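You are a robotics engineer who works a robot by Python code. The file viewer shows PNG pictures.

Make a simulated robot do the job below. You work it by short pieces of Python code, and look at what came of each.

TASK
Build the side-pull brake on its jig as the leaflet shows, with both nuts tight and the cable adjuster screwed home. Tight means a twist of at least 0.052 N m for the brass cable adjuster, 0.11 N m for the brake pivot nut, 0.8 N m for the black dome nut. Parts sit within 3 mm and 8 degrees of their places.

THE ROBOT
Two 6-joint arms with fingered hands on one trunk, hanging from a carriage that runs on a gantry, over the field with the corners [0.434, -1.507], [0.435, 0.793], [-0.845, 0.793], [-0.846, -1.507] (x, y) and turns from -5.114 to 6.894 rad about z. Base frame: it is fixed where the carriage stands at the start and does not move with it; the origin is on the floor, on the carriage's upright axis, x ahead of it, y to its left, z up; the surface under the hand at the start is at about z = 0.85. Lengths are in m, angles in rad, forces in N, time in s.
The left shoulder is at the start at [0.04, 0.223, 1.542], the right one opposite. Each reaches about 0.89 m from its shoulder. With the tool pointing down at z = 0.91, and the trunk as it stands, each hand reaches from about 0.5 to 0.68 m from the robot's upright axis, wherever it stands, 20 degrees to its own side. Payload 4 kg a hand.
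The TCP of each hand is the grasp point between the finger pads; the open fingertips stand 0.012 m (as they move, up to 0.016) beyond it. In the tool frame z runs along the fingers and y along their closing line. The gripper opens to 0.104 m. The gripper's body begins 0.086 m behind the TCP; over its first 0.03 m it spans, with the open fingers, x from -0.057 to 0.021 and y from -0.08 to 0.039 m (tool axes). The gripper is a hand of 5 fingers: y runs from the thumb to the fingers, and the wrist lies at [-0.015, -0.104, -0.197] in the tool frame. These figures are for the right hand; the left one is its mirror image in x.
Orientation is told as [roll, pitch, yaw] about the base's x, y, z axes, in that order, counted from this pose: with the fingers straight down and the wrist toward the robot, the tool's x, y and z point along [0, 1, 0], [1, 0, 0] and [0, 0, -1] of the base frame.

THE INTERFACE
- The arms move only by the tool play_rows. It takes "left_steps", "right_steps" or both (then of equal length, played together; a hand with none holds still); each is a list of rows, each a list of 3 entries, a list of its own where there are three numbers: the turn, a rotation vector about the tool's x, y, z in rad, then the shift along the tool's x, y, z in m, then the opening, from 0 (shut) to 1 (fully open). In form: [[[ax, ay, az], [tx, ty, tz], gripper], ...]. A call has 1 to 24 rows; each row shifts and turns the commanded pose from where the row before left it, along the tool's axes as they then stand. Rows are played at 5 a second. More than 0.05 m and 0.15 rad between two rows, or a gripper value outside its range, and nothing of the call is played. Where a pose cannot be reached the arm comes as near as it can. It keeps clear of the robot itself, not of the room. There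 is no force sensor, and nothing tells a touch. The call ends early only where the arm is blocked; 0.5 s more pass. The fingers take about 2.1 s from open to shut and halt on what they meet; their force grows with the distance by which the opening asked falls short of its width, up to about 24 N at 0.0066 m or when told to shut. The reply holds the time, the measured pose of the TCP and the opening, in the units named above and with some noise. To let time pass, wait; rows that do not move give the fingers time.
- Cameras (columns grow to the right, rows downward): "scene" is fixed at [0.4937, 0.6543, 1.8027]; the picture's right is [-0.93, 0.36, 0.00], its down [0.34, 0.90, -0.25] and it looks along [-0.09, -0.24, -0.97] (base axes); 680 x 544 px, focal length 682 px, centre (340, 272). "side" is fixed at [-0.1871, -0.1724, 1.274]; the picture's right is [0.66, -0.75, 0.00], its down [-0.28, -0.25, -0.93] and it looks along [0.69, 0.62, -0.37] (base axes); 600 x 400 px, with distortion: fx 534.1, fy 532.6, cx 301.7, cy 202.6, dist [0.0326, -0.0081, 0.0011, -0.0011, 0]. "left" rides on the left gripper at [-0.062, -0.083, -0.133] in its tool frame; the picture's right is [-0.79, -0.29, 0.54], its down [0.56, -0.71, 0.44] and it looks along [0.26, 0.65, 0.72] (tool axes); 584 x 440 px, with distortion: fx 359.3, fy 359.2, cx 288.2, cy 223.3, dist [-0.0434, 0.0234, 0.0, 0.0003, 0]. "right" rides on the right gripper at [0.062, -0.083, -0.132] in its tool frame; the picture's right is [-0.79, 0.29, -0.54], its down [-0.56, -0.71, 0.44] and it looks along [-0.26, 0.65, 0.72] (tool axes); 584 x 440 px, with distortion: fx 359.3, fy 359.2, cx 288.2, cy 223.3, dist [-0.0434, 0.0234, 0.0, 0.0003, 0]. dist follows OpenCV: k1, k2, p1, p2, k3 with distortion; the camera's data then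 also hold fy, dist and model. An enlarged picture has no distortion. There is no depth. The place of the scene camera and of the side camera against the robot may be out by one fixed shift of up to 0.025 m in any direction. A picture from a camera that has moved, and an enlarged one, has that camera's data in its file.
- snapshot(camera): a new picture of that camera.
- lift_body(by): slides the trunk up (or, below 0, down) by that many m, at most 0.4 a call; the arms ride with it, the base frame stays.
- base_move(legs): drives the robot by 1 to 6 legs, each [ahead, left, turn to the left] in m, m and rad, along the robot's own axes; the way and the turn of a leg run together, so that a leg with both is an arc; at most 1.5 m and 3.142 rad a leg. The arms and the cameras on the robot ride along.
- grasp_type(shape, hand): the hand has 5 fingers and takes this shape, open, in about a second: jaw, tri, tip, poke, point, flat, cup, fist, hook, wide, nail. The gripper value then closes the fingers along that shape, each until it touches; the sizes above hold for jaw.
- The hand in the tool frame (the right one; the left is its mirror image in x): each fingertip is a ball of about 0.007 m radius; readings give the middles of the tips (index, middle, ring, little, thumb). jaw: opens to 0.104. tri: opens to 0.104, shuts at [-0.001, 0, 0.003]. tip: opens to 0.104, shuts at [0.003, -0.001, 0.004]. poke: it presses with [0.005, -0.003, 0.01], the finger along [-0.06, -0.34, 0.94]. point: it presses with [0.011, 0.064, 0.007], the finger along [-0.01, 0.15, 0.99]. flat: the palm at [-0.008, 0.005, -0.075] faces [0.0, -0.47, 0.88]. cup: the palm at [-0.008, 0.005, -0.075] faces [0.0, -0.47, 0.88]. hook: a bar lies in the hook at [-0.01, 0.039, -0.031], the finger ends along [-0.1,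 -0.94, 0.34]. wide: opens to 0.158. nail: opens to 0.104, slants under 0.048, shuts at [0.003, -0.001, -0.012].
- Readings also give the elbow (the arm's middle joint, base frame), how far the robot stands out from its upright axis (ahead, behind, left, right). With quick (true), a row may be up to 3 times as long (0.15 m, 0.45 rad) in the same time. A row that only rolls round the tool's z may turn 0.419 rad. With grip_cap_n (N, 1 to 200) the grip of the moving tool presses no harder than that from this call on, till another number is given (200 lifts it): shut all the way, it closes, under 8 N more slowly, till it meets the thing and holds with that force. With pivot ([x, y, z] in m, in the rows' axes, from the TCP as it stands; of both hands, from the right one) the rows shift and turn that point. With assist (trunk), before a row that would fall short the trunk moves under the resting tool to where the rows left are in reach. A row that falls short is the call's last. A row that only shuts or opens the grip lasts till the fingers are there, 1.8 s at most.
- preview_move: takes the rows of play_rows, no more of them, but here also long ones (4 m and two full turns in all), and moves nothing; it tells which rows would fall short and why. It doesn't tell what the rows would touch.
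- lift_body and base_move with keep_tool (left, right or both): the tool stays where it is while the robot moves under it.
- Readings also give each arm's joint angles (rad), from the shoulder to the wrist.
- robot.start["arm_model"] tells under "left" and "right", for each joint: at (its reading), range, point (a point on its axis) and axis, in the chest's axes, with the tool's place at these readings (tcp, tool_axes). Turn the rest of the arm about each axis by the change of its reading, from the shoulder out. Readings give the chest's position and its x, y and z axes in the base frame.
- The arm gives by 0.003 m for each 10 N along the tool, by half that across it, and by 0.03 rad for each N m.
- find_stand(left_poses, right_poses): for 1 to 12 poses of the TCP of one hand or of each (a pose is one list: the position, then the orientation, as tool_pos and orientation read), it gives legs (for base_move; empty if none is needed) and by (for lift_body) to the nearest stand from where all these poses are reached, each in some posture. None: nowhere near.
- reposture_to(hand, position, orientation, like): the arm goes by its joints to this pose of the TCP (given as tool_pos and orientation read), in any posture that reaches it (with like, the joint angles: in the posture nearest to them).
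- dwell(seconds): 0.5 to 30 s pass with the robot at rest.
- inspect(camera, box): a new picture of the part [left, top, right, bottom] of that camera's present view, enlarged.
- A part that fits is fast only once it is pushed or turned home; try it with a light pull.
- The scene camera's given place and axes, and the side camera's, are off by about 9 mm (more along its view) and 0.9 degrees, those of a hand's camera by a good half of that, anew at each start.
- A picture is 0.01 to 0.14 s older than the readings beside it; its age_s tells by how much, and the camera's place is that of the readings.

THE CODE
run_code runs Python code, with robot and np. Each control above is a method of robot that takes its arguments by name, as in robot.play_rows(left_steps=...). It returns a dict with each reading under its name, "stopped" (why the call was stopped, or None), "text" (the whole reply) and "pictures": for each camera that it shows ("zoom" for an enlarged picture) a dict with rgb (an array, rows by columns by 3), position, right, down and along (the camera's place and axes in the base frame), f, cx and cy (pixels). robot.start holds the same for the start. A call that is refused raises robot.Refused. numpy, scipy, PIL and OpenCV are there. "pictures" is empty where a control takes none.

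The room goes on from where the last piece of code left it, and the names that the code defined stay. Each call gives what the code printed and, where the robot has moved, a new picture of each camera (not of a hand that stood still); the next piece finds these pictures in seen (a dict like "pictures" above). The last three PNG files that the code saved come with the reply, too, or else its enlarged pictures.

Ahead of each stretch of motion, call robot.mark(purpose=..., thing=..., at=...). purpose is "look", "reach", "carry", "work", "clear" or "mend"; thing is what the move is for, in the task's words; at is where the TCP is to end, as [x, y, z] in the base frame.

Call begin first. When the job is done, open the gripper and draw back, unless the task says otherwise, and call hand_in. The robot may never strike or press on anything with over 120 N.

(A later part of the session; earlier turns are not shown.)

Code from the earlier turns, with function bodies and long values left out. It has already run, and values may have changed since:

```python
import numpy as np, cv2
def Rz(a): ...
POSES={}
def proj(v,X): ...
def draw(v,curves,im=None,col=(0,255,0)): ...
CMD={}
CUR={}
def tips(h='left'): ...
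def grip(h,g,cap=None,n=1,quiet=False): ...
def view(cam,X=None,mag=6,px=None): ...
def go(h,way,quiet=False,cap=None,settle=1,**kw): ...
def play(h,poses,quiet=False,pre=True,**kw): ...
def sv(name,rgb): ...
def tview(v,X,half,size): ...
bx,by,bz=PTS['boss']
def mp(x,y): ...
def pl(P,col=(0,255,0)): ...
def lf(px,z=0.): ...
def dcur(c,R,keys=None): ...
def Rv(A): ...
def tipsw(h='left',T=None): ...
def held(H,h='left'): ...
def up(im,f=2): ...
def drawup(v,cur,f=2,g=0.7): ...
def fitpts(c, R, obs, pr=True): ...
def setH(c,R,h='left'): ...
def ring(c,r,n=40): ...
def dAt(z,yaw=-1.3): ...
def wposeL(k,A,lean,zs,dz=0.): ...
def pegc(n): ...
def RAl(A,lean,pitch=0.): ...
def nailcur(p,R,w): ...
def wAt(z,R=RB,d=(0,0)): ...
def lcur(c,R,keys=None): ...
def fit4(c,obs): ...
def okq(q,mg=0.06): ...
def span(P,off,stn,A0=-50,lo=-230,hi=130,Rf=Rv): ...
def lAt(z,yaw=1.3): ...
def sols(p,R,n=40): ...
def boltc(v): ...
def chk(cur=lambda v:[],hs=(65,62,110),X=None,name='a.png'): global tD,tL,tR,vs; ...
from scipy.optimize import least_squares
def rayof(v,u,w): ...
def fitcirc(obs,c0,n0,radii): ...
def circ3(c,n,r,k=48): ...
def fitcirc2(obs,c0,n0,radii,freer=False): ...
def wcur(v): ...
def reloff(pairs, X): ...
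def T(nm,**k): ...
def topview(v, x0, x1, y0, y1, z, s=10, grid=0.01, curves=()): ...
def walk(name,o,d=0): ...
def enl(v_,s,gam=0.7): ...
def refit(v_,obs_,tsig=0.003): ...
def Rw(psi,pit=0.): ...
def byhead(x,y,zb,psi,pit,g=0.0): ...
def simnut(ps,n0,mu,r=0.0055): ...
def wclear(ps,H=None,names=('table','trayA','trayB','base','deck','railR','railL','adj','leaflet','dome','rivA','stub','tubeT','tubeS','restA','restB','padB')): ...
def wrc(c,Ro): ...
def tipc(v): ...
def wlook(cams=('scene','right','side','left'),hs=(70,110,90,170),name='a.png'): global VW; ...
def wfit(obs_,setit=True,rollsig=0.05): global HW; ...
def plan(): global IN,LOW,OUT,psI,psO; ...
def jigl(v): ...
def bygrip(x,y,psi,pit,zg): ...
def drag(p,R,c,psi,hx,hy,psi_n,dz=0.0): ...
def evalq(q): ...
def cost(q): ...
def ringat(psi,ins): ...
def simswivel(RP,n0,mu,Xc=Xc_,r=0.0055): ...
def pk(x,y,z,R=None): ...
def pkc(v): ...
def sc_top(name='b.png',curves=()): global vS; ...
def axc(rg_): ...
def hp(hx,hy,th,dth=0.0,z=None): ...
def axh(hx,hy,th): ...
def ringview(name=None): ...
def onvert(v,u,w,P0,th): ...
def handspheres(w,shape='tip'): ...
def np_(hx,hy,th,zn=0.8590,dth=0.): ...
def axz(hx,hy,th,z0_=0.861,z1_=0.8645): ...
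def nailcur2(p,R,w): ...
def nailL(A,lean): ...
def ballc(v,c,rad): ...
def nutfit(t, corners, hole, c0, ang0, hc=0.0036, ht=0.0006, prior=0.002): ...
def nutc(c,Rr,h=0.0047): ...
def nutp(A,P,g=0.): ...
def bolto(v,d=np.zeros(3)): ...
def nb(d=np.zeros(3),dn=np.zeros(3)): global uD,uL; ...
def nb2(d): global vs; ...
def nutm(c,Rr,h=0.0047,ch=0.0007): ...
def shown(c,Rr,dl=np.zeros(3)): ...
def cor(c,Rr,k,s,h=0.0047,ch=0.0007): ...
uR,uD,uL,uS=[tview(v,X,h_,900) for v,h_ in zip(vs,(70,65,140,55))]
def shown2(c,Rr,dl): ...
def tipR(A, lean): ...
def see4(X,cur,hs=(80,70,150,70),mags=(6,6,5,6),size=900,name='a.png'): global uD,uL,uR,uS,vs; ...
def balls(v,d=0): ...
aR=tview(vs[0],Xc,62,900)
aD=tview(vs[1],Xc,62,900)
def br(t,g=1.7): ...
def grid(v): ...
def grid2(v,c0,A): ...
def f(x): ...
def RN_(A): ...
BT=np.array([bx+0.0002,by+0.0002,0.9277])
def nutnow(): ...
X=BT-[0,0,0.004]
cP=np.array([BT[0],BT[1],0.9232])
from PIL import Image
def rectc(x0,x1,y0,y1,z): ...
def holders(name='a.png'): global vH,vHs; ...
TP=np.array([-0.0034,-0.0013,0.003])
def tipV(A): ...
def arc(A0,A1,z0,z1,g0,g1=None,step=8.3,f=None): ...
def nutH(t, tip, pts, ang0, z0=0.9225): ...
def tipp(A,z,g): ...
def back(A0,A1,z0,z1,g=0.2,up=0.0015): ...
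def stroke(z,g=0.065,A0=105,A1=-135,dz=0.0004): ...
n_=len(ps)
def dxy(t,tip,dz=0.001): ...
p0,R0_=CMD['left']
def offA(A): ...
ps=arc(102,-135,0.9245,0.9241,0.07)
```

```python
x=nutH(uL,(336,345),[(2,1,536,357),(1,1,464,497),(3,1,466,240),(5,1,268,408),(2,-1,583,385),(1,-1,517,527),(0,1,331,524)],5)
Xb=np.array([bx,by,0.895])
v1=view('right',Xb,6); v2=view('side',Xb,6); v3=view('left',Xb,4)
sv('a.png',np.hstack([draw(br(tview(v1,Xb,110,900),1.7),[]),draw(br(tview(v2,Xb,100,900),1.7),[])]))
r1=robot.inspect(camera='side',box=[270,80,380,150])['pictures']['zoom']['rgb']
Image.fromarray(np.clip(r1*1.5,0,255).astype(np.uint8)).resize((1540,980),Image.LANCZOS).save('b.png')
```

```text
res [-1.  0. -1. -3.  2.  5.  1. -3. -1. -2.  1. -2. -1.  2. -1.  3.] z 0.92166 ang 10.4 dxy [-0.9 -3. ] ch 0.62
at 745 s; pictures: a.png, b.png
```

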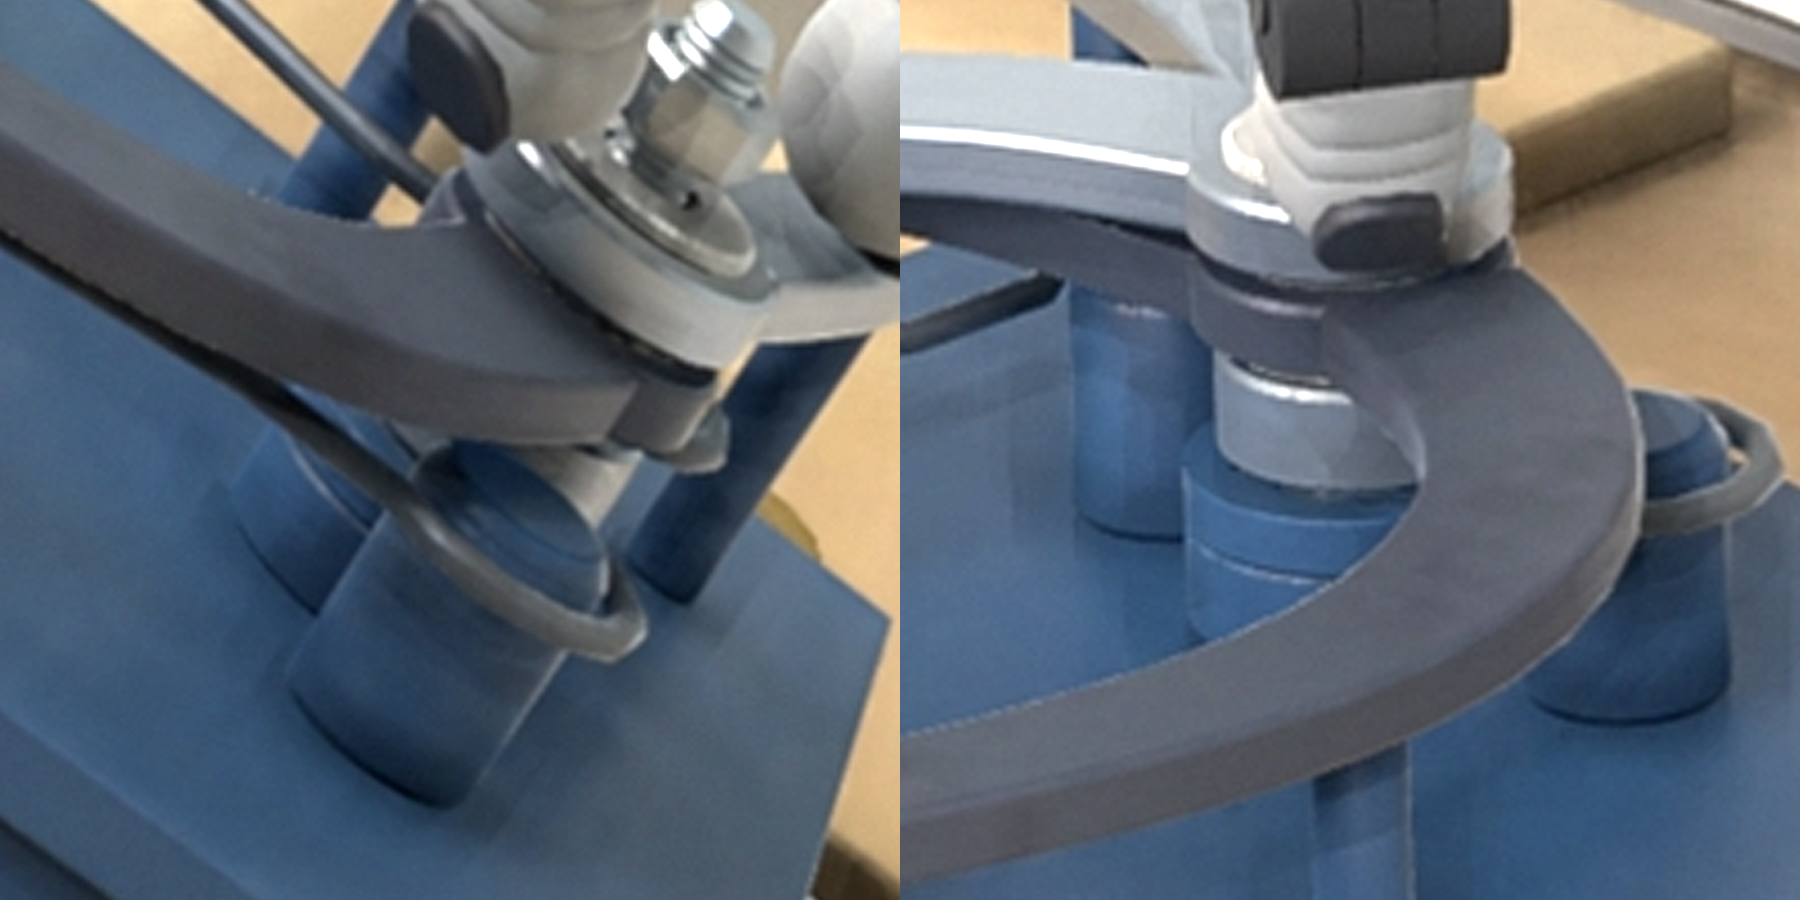

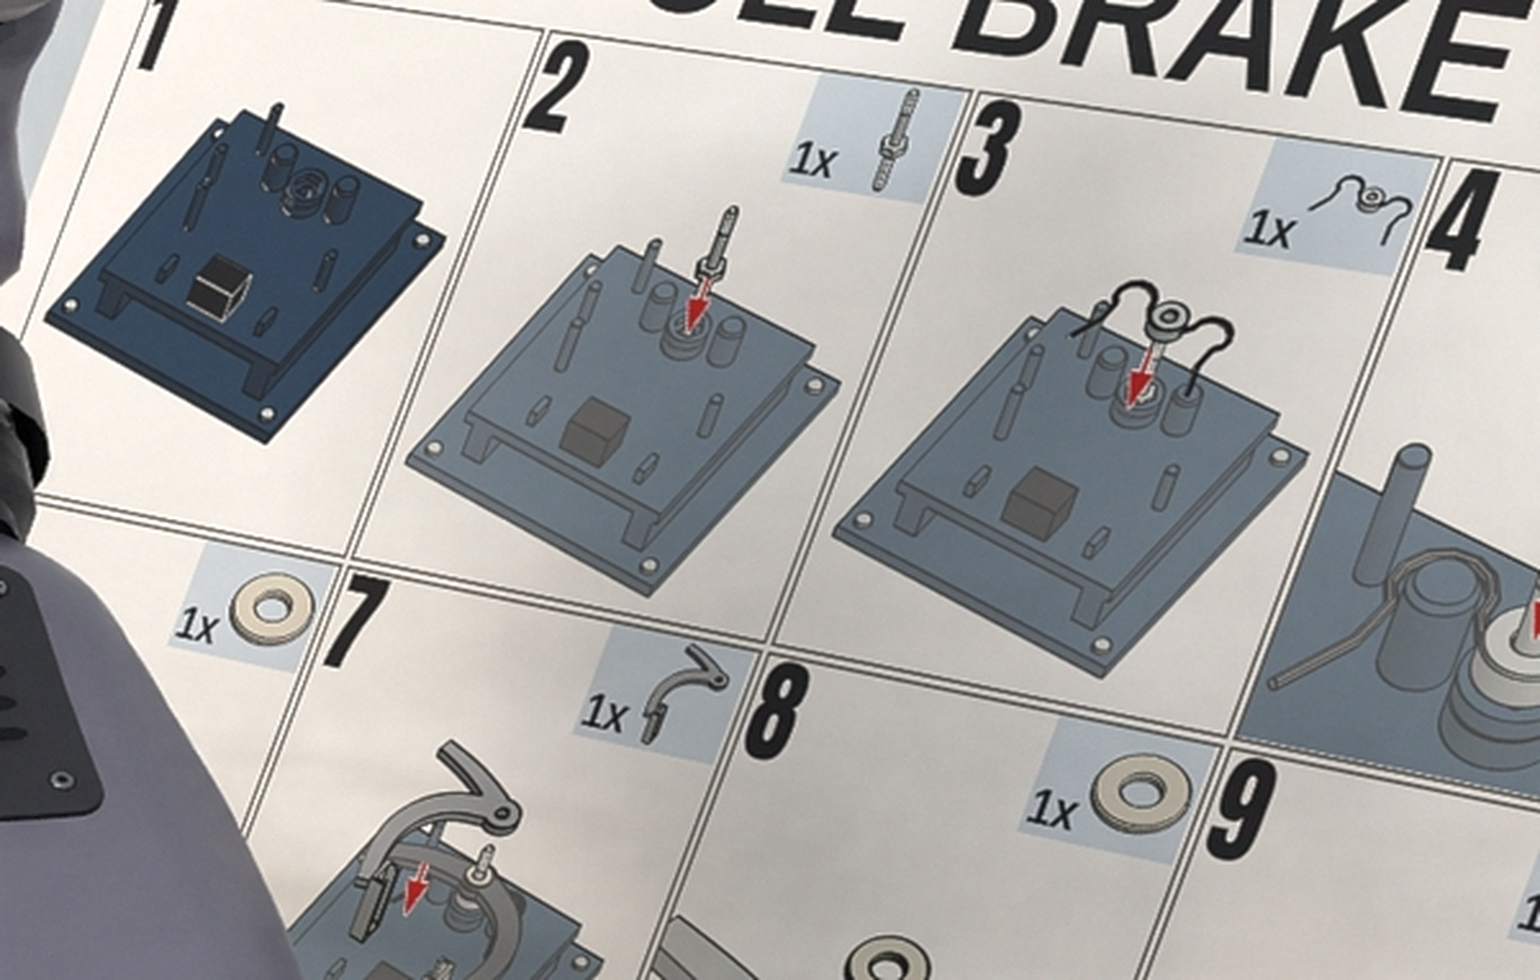

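```python
ps=arc(-135,-20,0.9243,0.9243,0.2); n_=len(ps)
ps=[(p+[0,0,min(0.008,0.002*(i+1))],R,float(np.interp(i,[0,n_-8,n_-3],[0.2,0.2,0.06]))) for i,(p,R,g) in enumerate(ps)]
r=play('left',ps+[ps[-1]]); print(tips('left')[[0,4]].round(4).tolist())
cP=np.array([BT[0],BT[1],0.9216])
def gapv(ang=10.,name='a.png'):
    global aR,aD,aL
    Xq=np.array([BT[0],BT[1],0.9215])
    aR,aD,aL=[tview(view(c,Xq,6),Xq,h_,600) for c,h_ in (('right',45),('side',42),('left',130))]
    cur=lambda v:bolto(v)+nutm(cP,Rz(np.radians(ang)),ch=0.00055)
    sv(name,np.vstack([np.hstack([draw(br(t,1.4),[]) for t in (aR,aD,aL)]),np.hstack([draw(br(t,1.4),cur(t)) for t in (aR,aD,aL)])]))
gapv()
```

```text
left326 t 748.7 cmd [0.3965 0.4635 0.9368] rpy [-0.2  0.1 -2.9] w 0.0068 | read-cmd [ 1.9  4.2 -2.3] fk-cmd [ 1.9  2.9 -0.8] rot [-4.  2.  6.] 
[[-0.0054, 0.009, 0.0039], [0.0, -0.0115, 0.0035]]
at 749 s; pictures: scene, left, side, a.png
```

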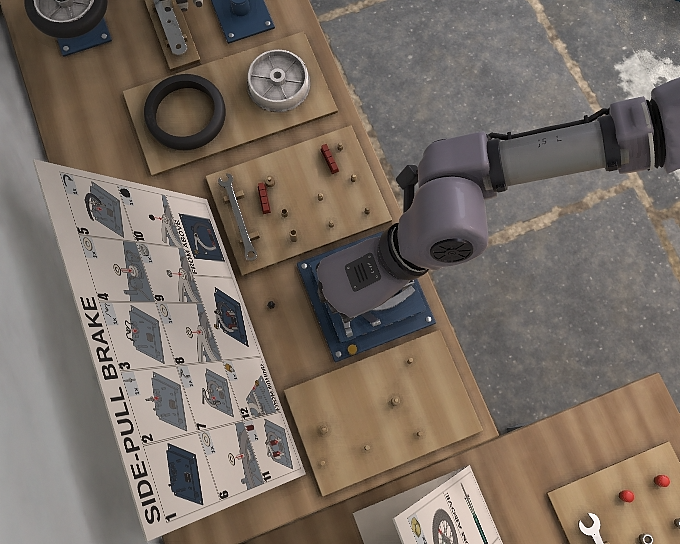

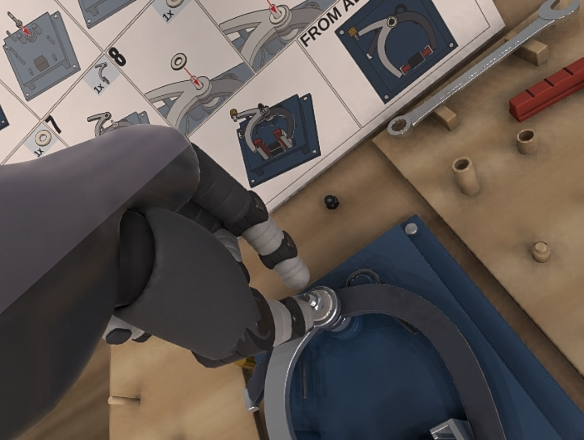

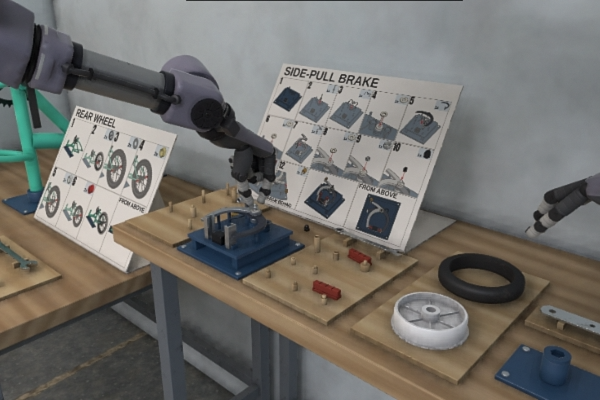

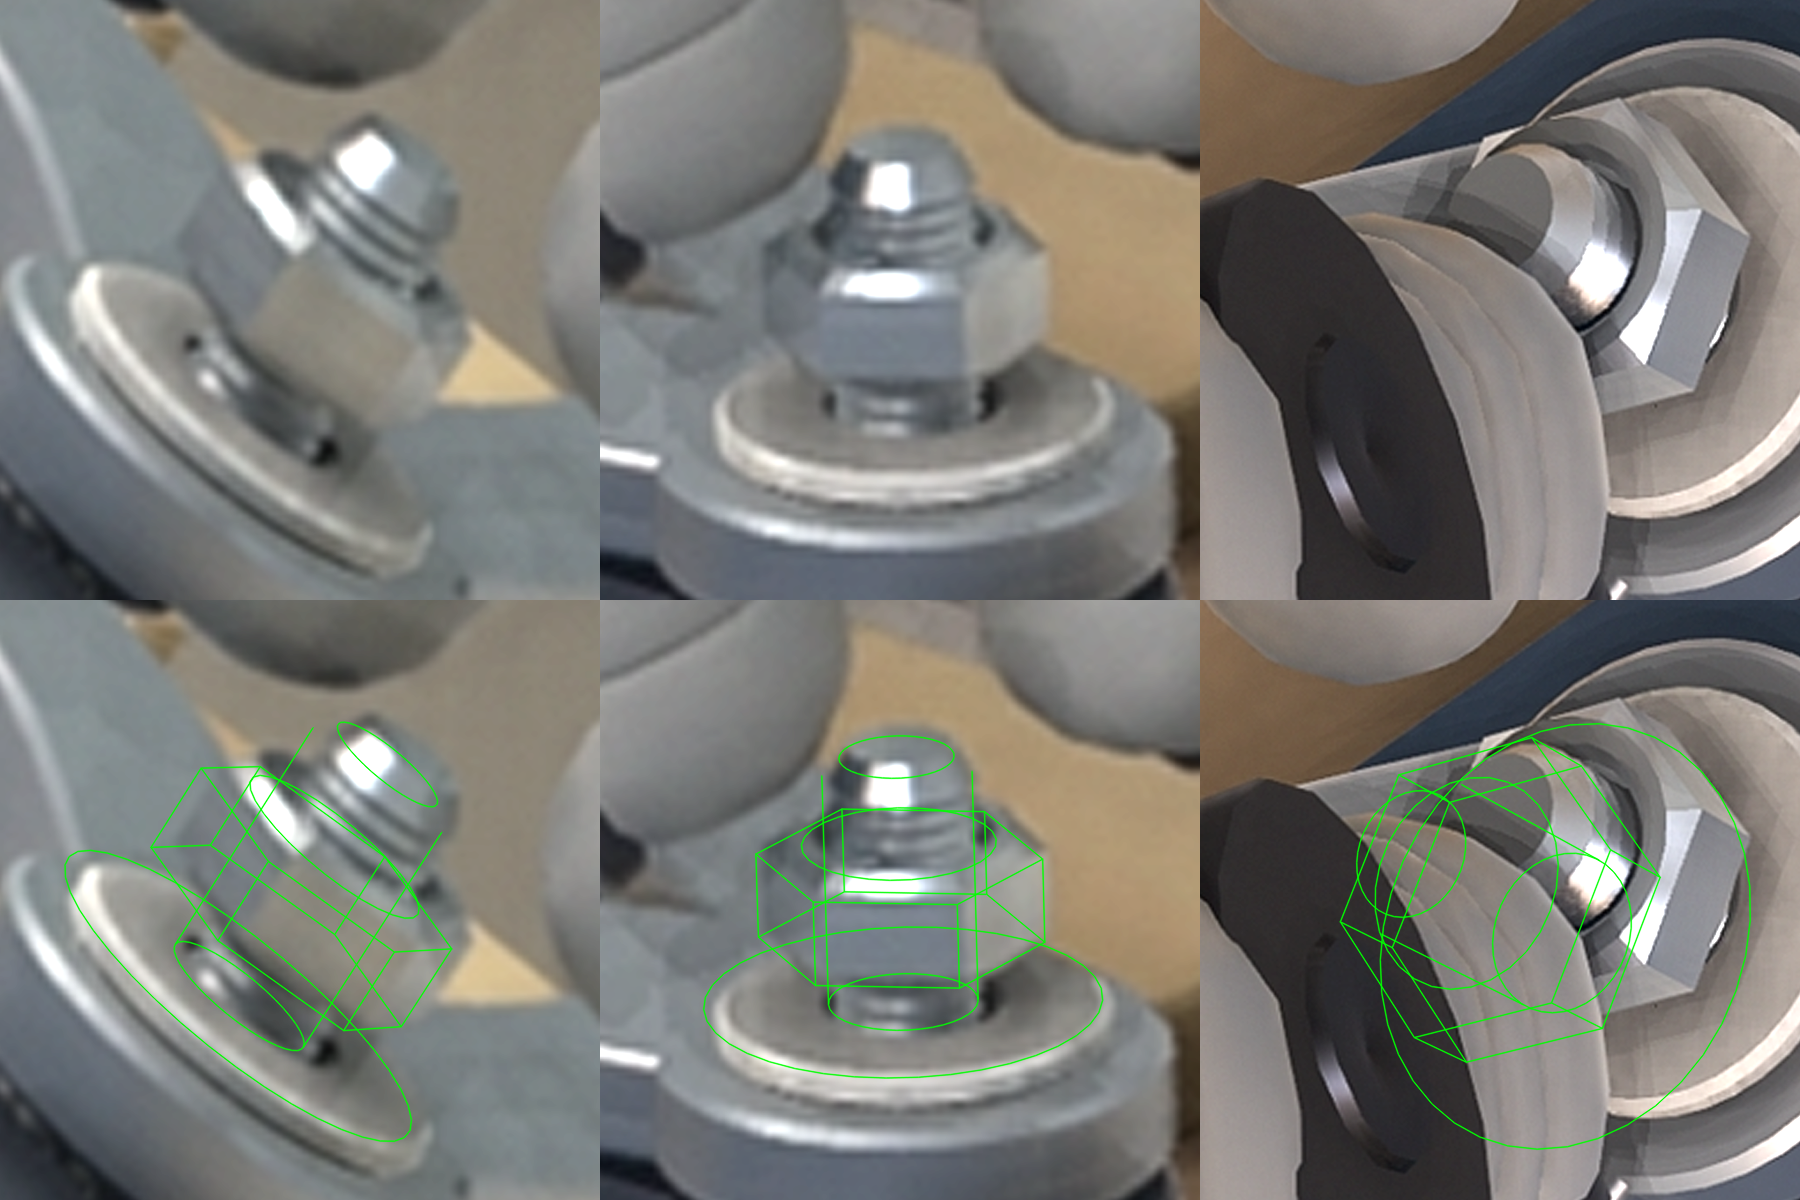

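```python
dd=dxy(aL,(303,195),0.0010); print(dd*1000)
OFFc=np.array([dd[0]+0.0004,dd[1],0.0010])
def tipq(A,z,g): R=tipV(A); return (np.array([BT[0],BT[1],z])+OFFc-R@TP,R,g)
r=go('left',[tipq(-20,0.931,0.06),tipq(-20,0.9243,0.06)],v=0.003)
print(tips('left')[[0,4]].round(4).tolist())
gapv(name='b.png')
ps=arc(-20,-55,0.9243,0.9243,0.06,f=tipq); r=play('left',ps+[ps[-1]]); print(tips('left')[[0,4]].round(4).tolist())
gapv()
```

```text
[-0.8377 -4.5263]
time_s: 750.8
left_tool_pos: [0.3969, 0.4676, 0.9272]
left_orientation: [-0.003, -0.002, -0.055]
left_width: 0.0069
left_shape: tip
left_fingertips: [[-0.0058, 0.0103, 0.0041], [0.01, -0.0036, -0.0471], [0.0256, -0.0072, -0.0549], [0.0419, -0.0099, -0.0608], [-0.0003, -0.012, 0.0039]]
left_joint angles: [-0.616, 0.836, 0.0, 1.946, 0.471, -0.606, 0.365]
left_elbow: [-0.0075, 0.486, 1.2371]
right_tool_pos: [0.4503, -0.0265, 0.9789]
right_orientation: [-0.027, -0.284, 1.427]
right_width: 0.1038
right_shape: jaw
right_fingertips: [[0.0112, 0.0577, 0.0025], [-0.0098, 0.0583, 0.0038], [-0.0308, 0.0591, 0.0002], [-0.0547, 0.0553, -0.0176], [-0.0003, -0.0592, 0.0024]]
right_joint angles: [-0.051, 0.044, 0.0, 1.695, -2.183, 1.456, 1.716]
right_elbow: [0.1306, -0.2276, 1.0986]
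left joints allow a turn about the tool's z of: [2.094, -2.269]
trunk travel left (down, up): [-0.616, 0.184]
robot x, y, heading: [0.0715, 0.0129, 0.021]
stands out: [0.446, 0.14, 0.556, 0.29]
chest position: [0.0738, 0.0098, 1.4433]
chest axes: [[0.9998, 0.0209, 0.0], [-0.0209, 0.9998, 0.0001], [0.0, -0.0001, 1.0]]
left327 t 750.8 cmd [0.396  0.4614 0.9283] rpy [-0.2 -0.1 -3.2] w 0.0069 | read-cmd [ 0.9  6.2 -1.1] fk-cmd [ 1.7  2.5 -0.9] rot [-3. -2.  1.] 
Traceback (most recent call last):
  File "code444", line 4, in <module>
    r=go('left',[tipq(-20,0.931,0.06),tipq(-20,0.9243,0.06)],v=0.003)
  File "code23", line 5, in go
    return play(h,ps,quiet,**({} if cap is None else {'grip_cap_n':cap}))
RuntimeError: move ended off its aim
at 751 s; pictures: scene, left, side
```

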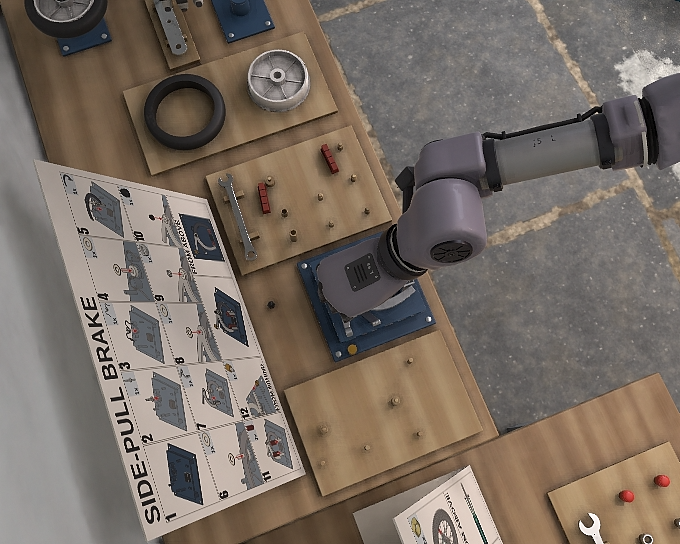

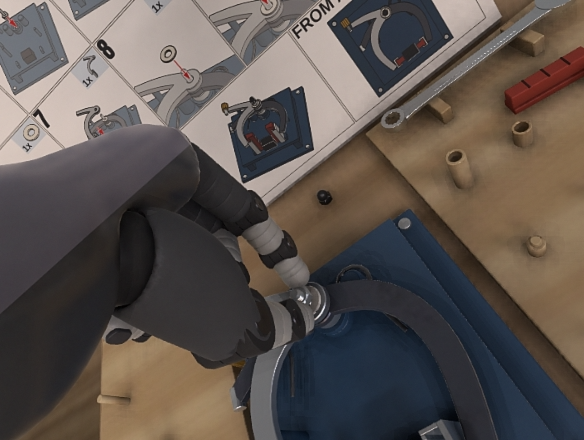

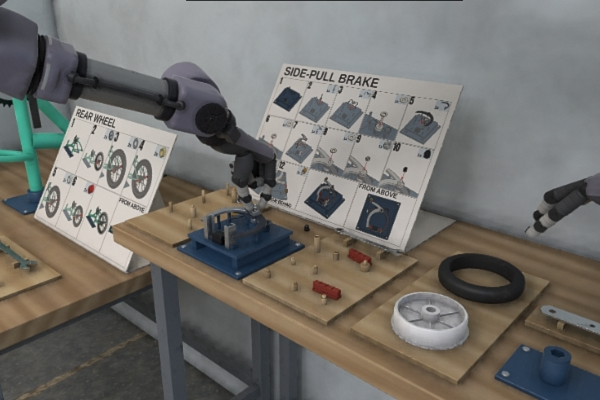

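```python
def resync(d,h='left'):
    p,R=CMD[h]; CMD[h]=(p+np.asarray(d),R); POSES[CUR[h]]=(CMD[h][0].copy(),R.copy())
print(CMD['left'][0],CUR['left'],POSES[CUR['left']][0])
resync([0.0008,0.0045,-0.0010]); OFFc=OFFc+[0.0008,0.0045,-0.0010]; print(OFFc)
gapv(name='b.png')
see4(X,lambda v:bolto(v)+balls(v),hs=(80,75,170,90))
```

```text
[0.396  0.4614 0.9283] left327 [0.396  0.4614 0.9283]
[ 0.0004 -0.      0.    ]
at 759 s; pictures: b.png, a.png
```

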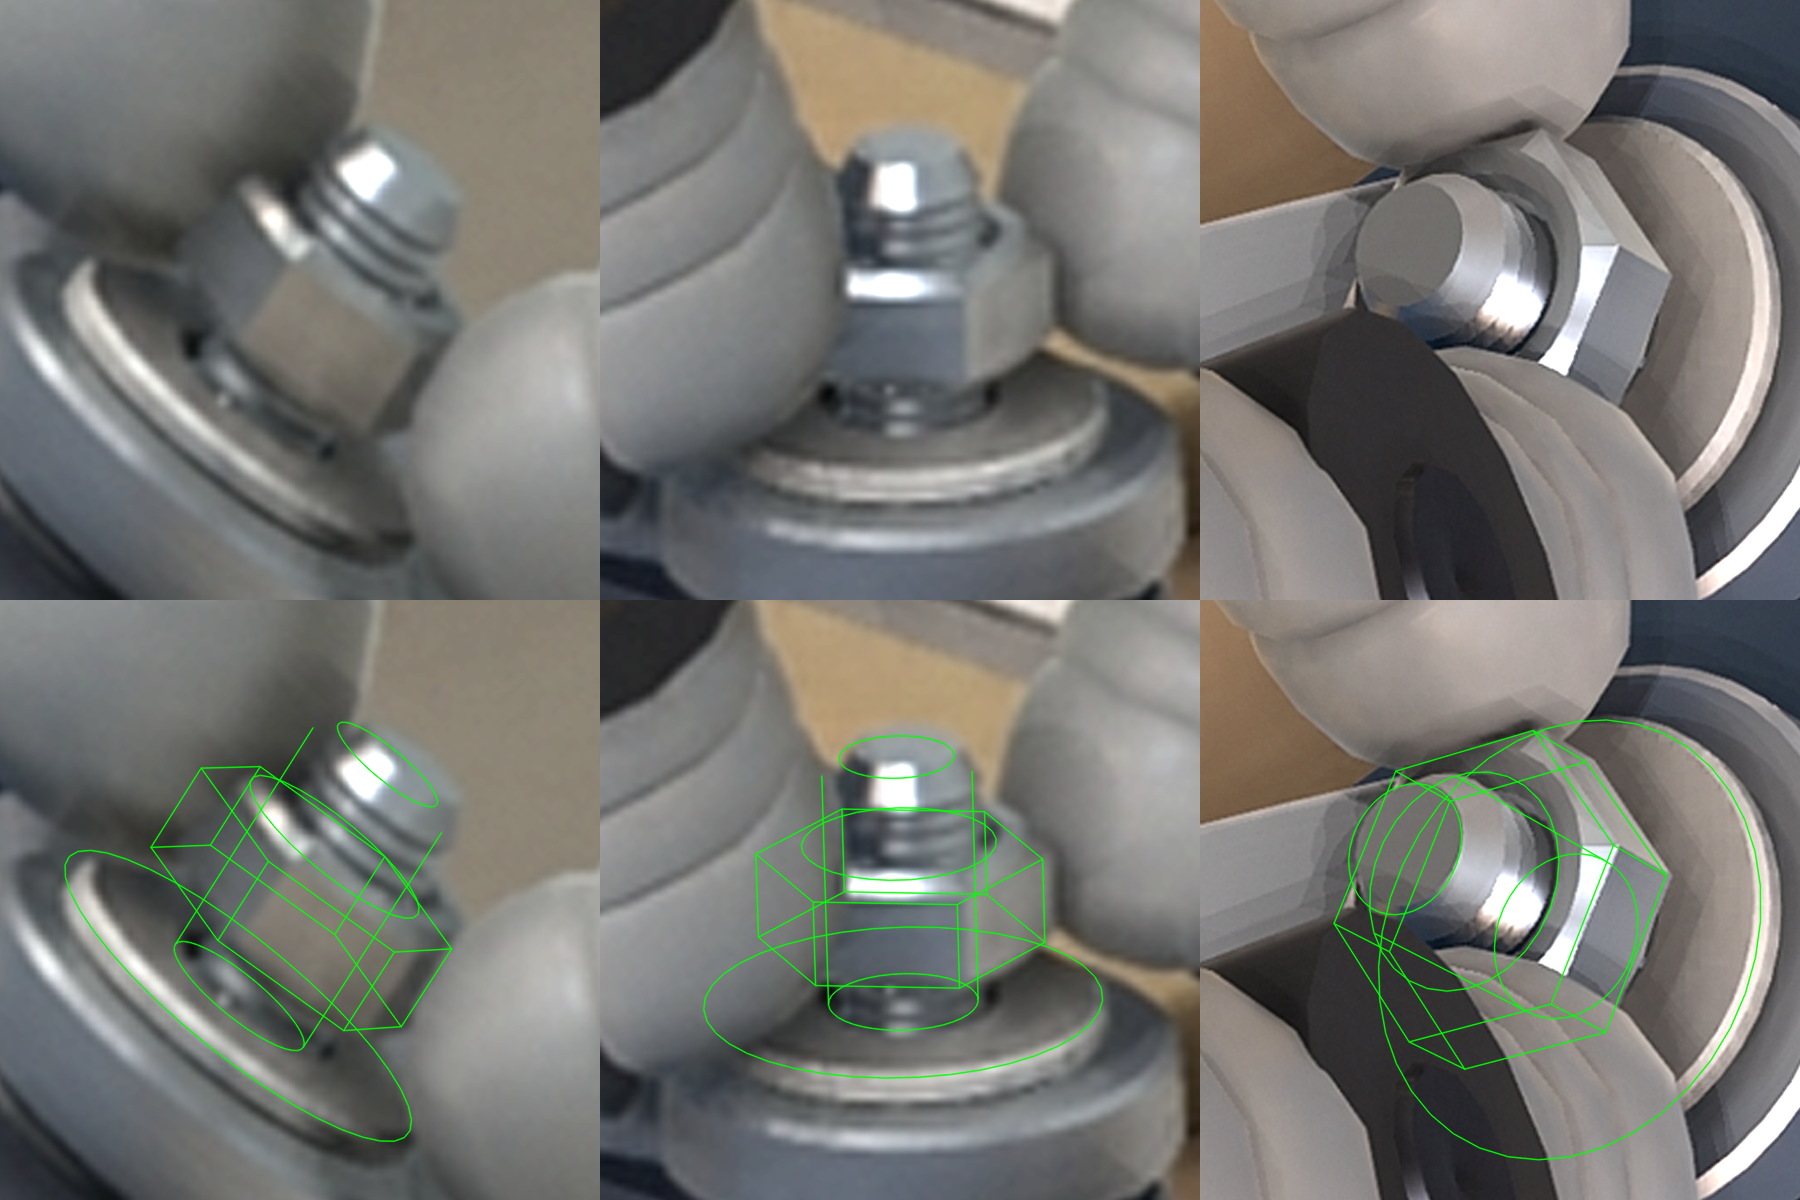

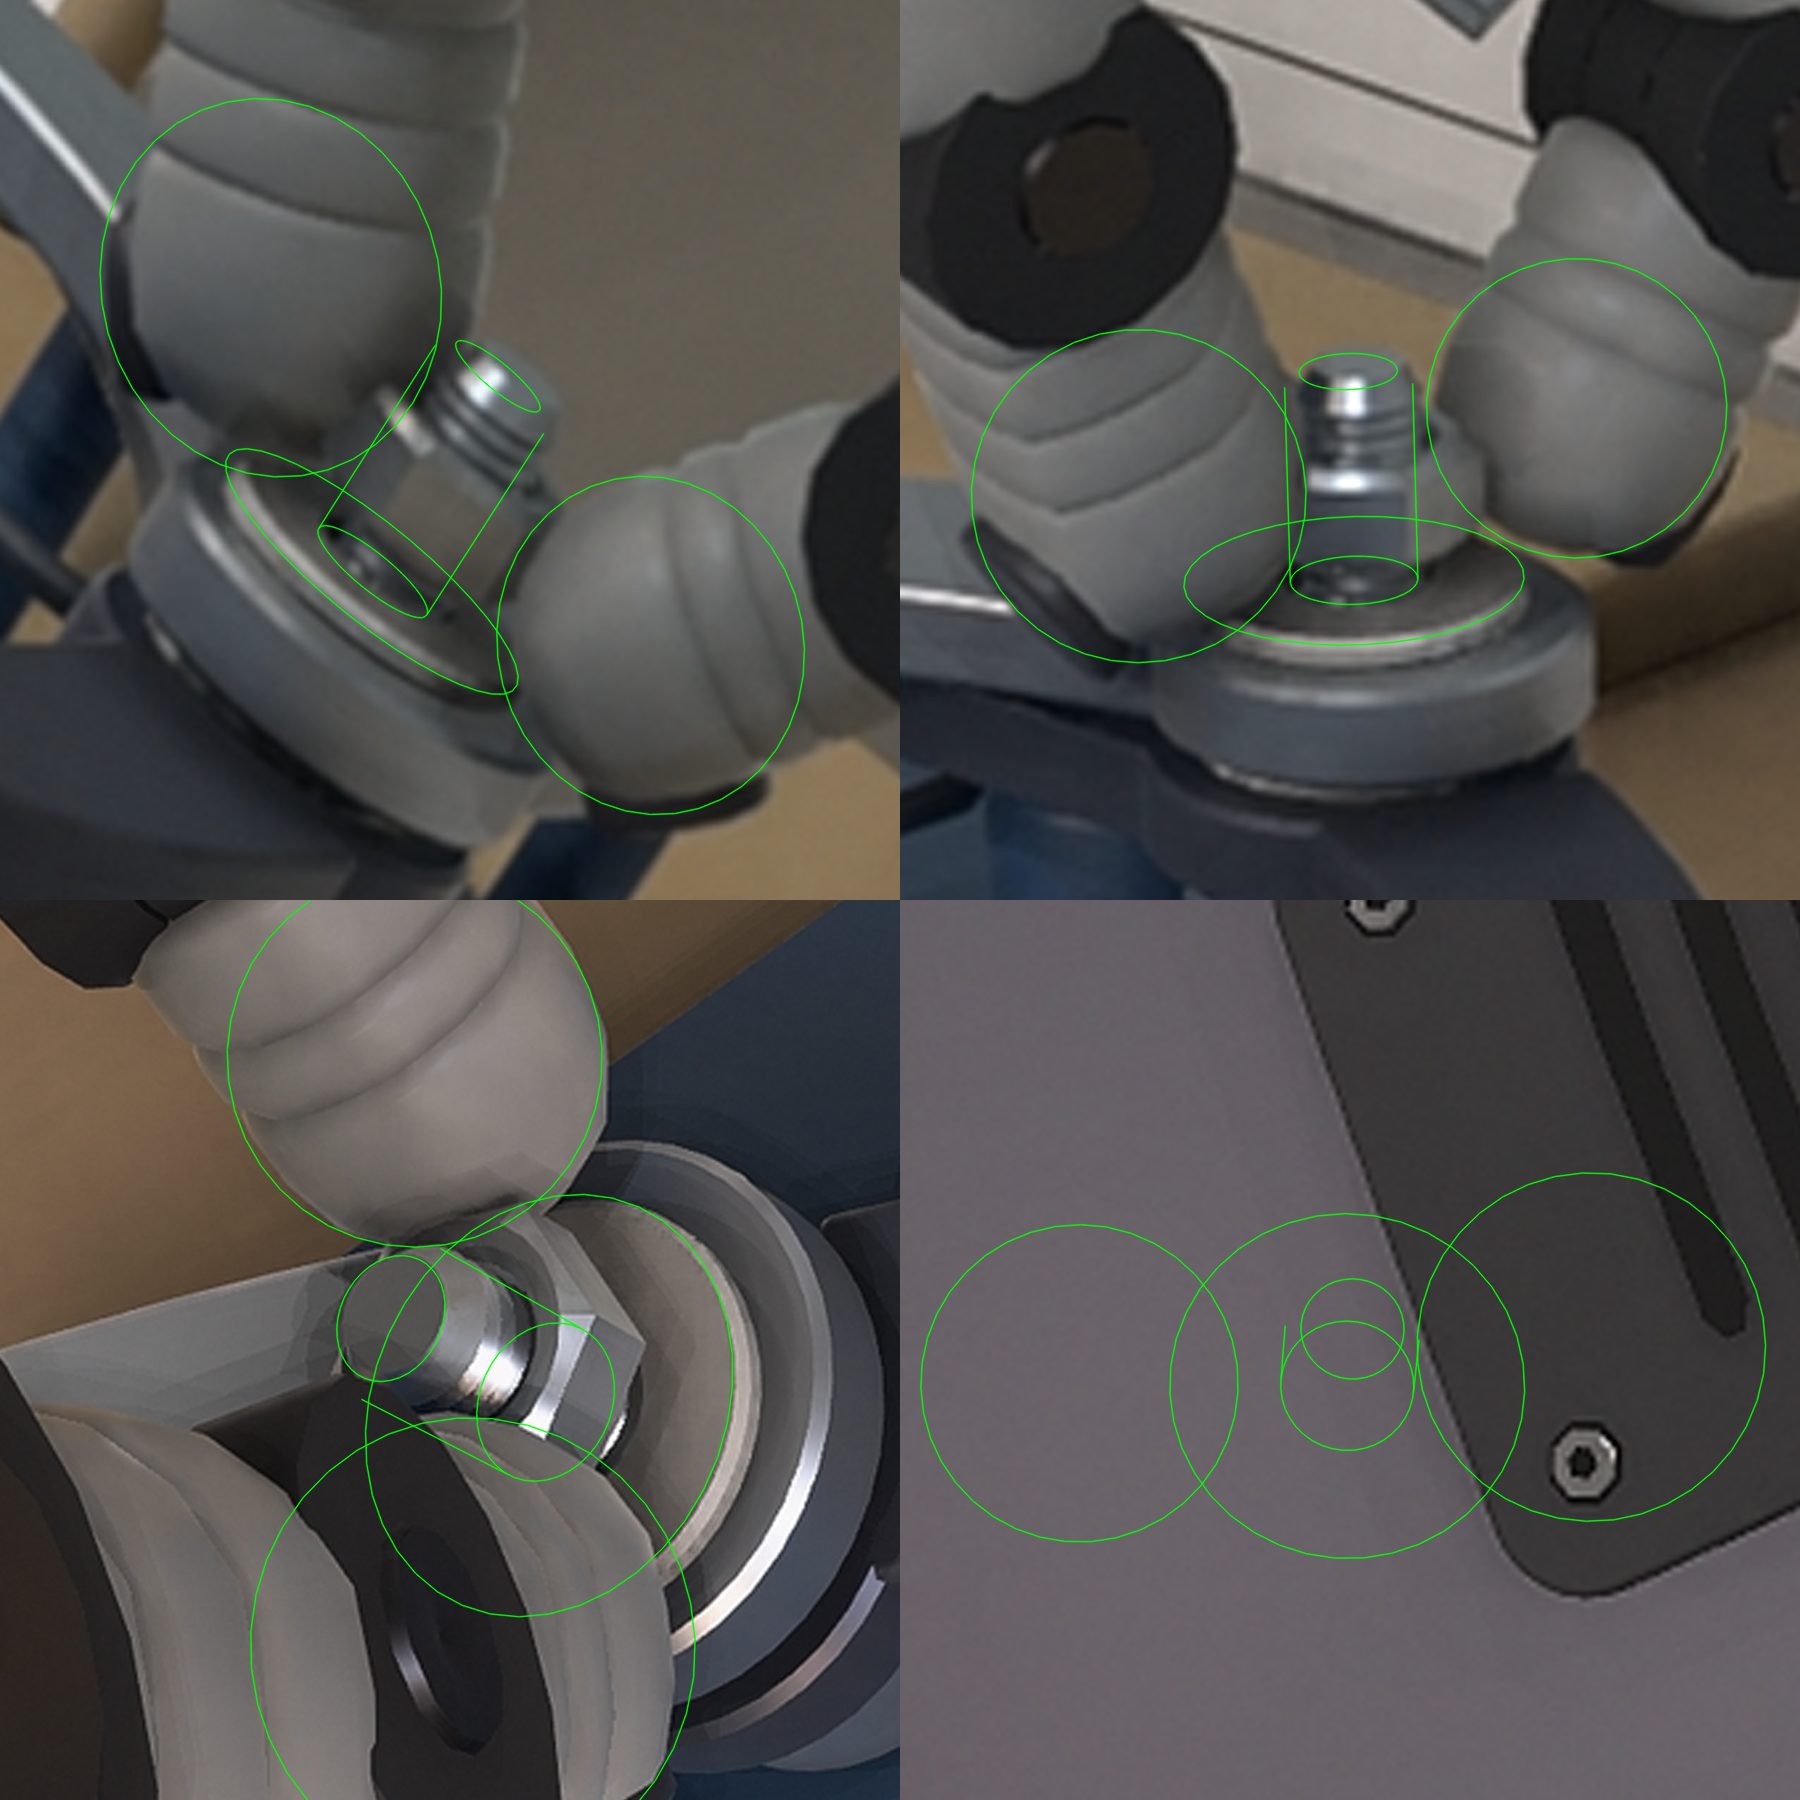

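```python
r=play('left',[tipq(-20,0.9243,0.0)]*2); print(tips('left')[[0,4]].round(4).tolist())
ps=arc(-20,-55,0.9243,0.9238,0.0,f=tipq); r=play('left',ps+[ps[-1]]); print(tips('left')[[0,4]].round(4).tolist())
gapv(name='b.png')
see4(X,lambda v:bolto(v)+balls(v),hs=(80,75,170,90))
```

```text
left328 t 762.5 cmd [0.3968 0.4659 0.9273] rpy [-0.1  0.1 -3.3] w 0.0003 | read-cmd [1.7 0.5 3.9] fk-cmd [ 2.5 -1.8  4.5] rot [-1.  2. -1.] 
[[-0.0066, 0.0077, 0.0047], [0.005, -0.0093, 0.0034]]
left329 t 765.1 cmd [0.3984 0.4644 0.9268] rpy [  0.   -0.6 -38.1] w 0.0003 | read-cmd [ 3.8 -4.7  4.1] fk-cmd [ 3.9 -5.7  4. ] rot [-7. -9.  2.] 
[[-0.0049, -0.0065, 0.0004], [0.0105, 0.0063, -0.0032]]
at 765 s; pictures: scene, left, side, b.png, a.png
```

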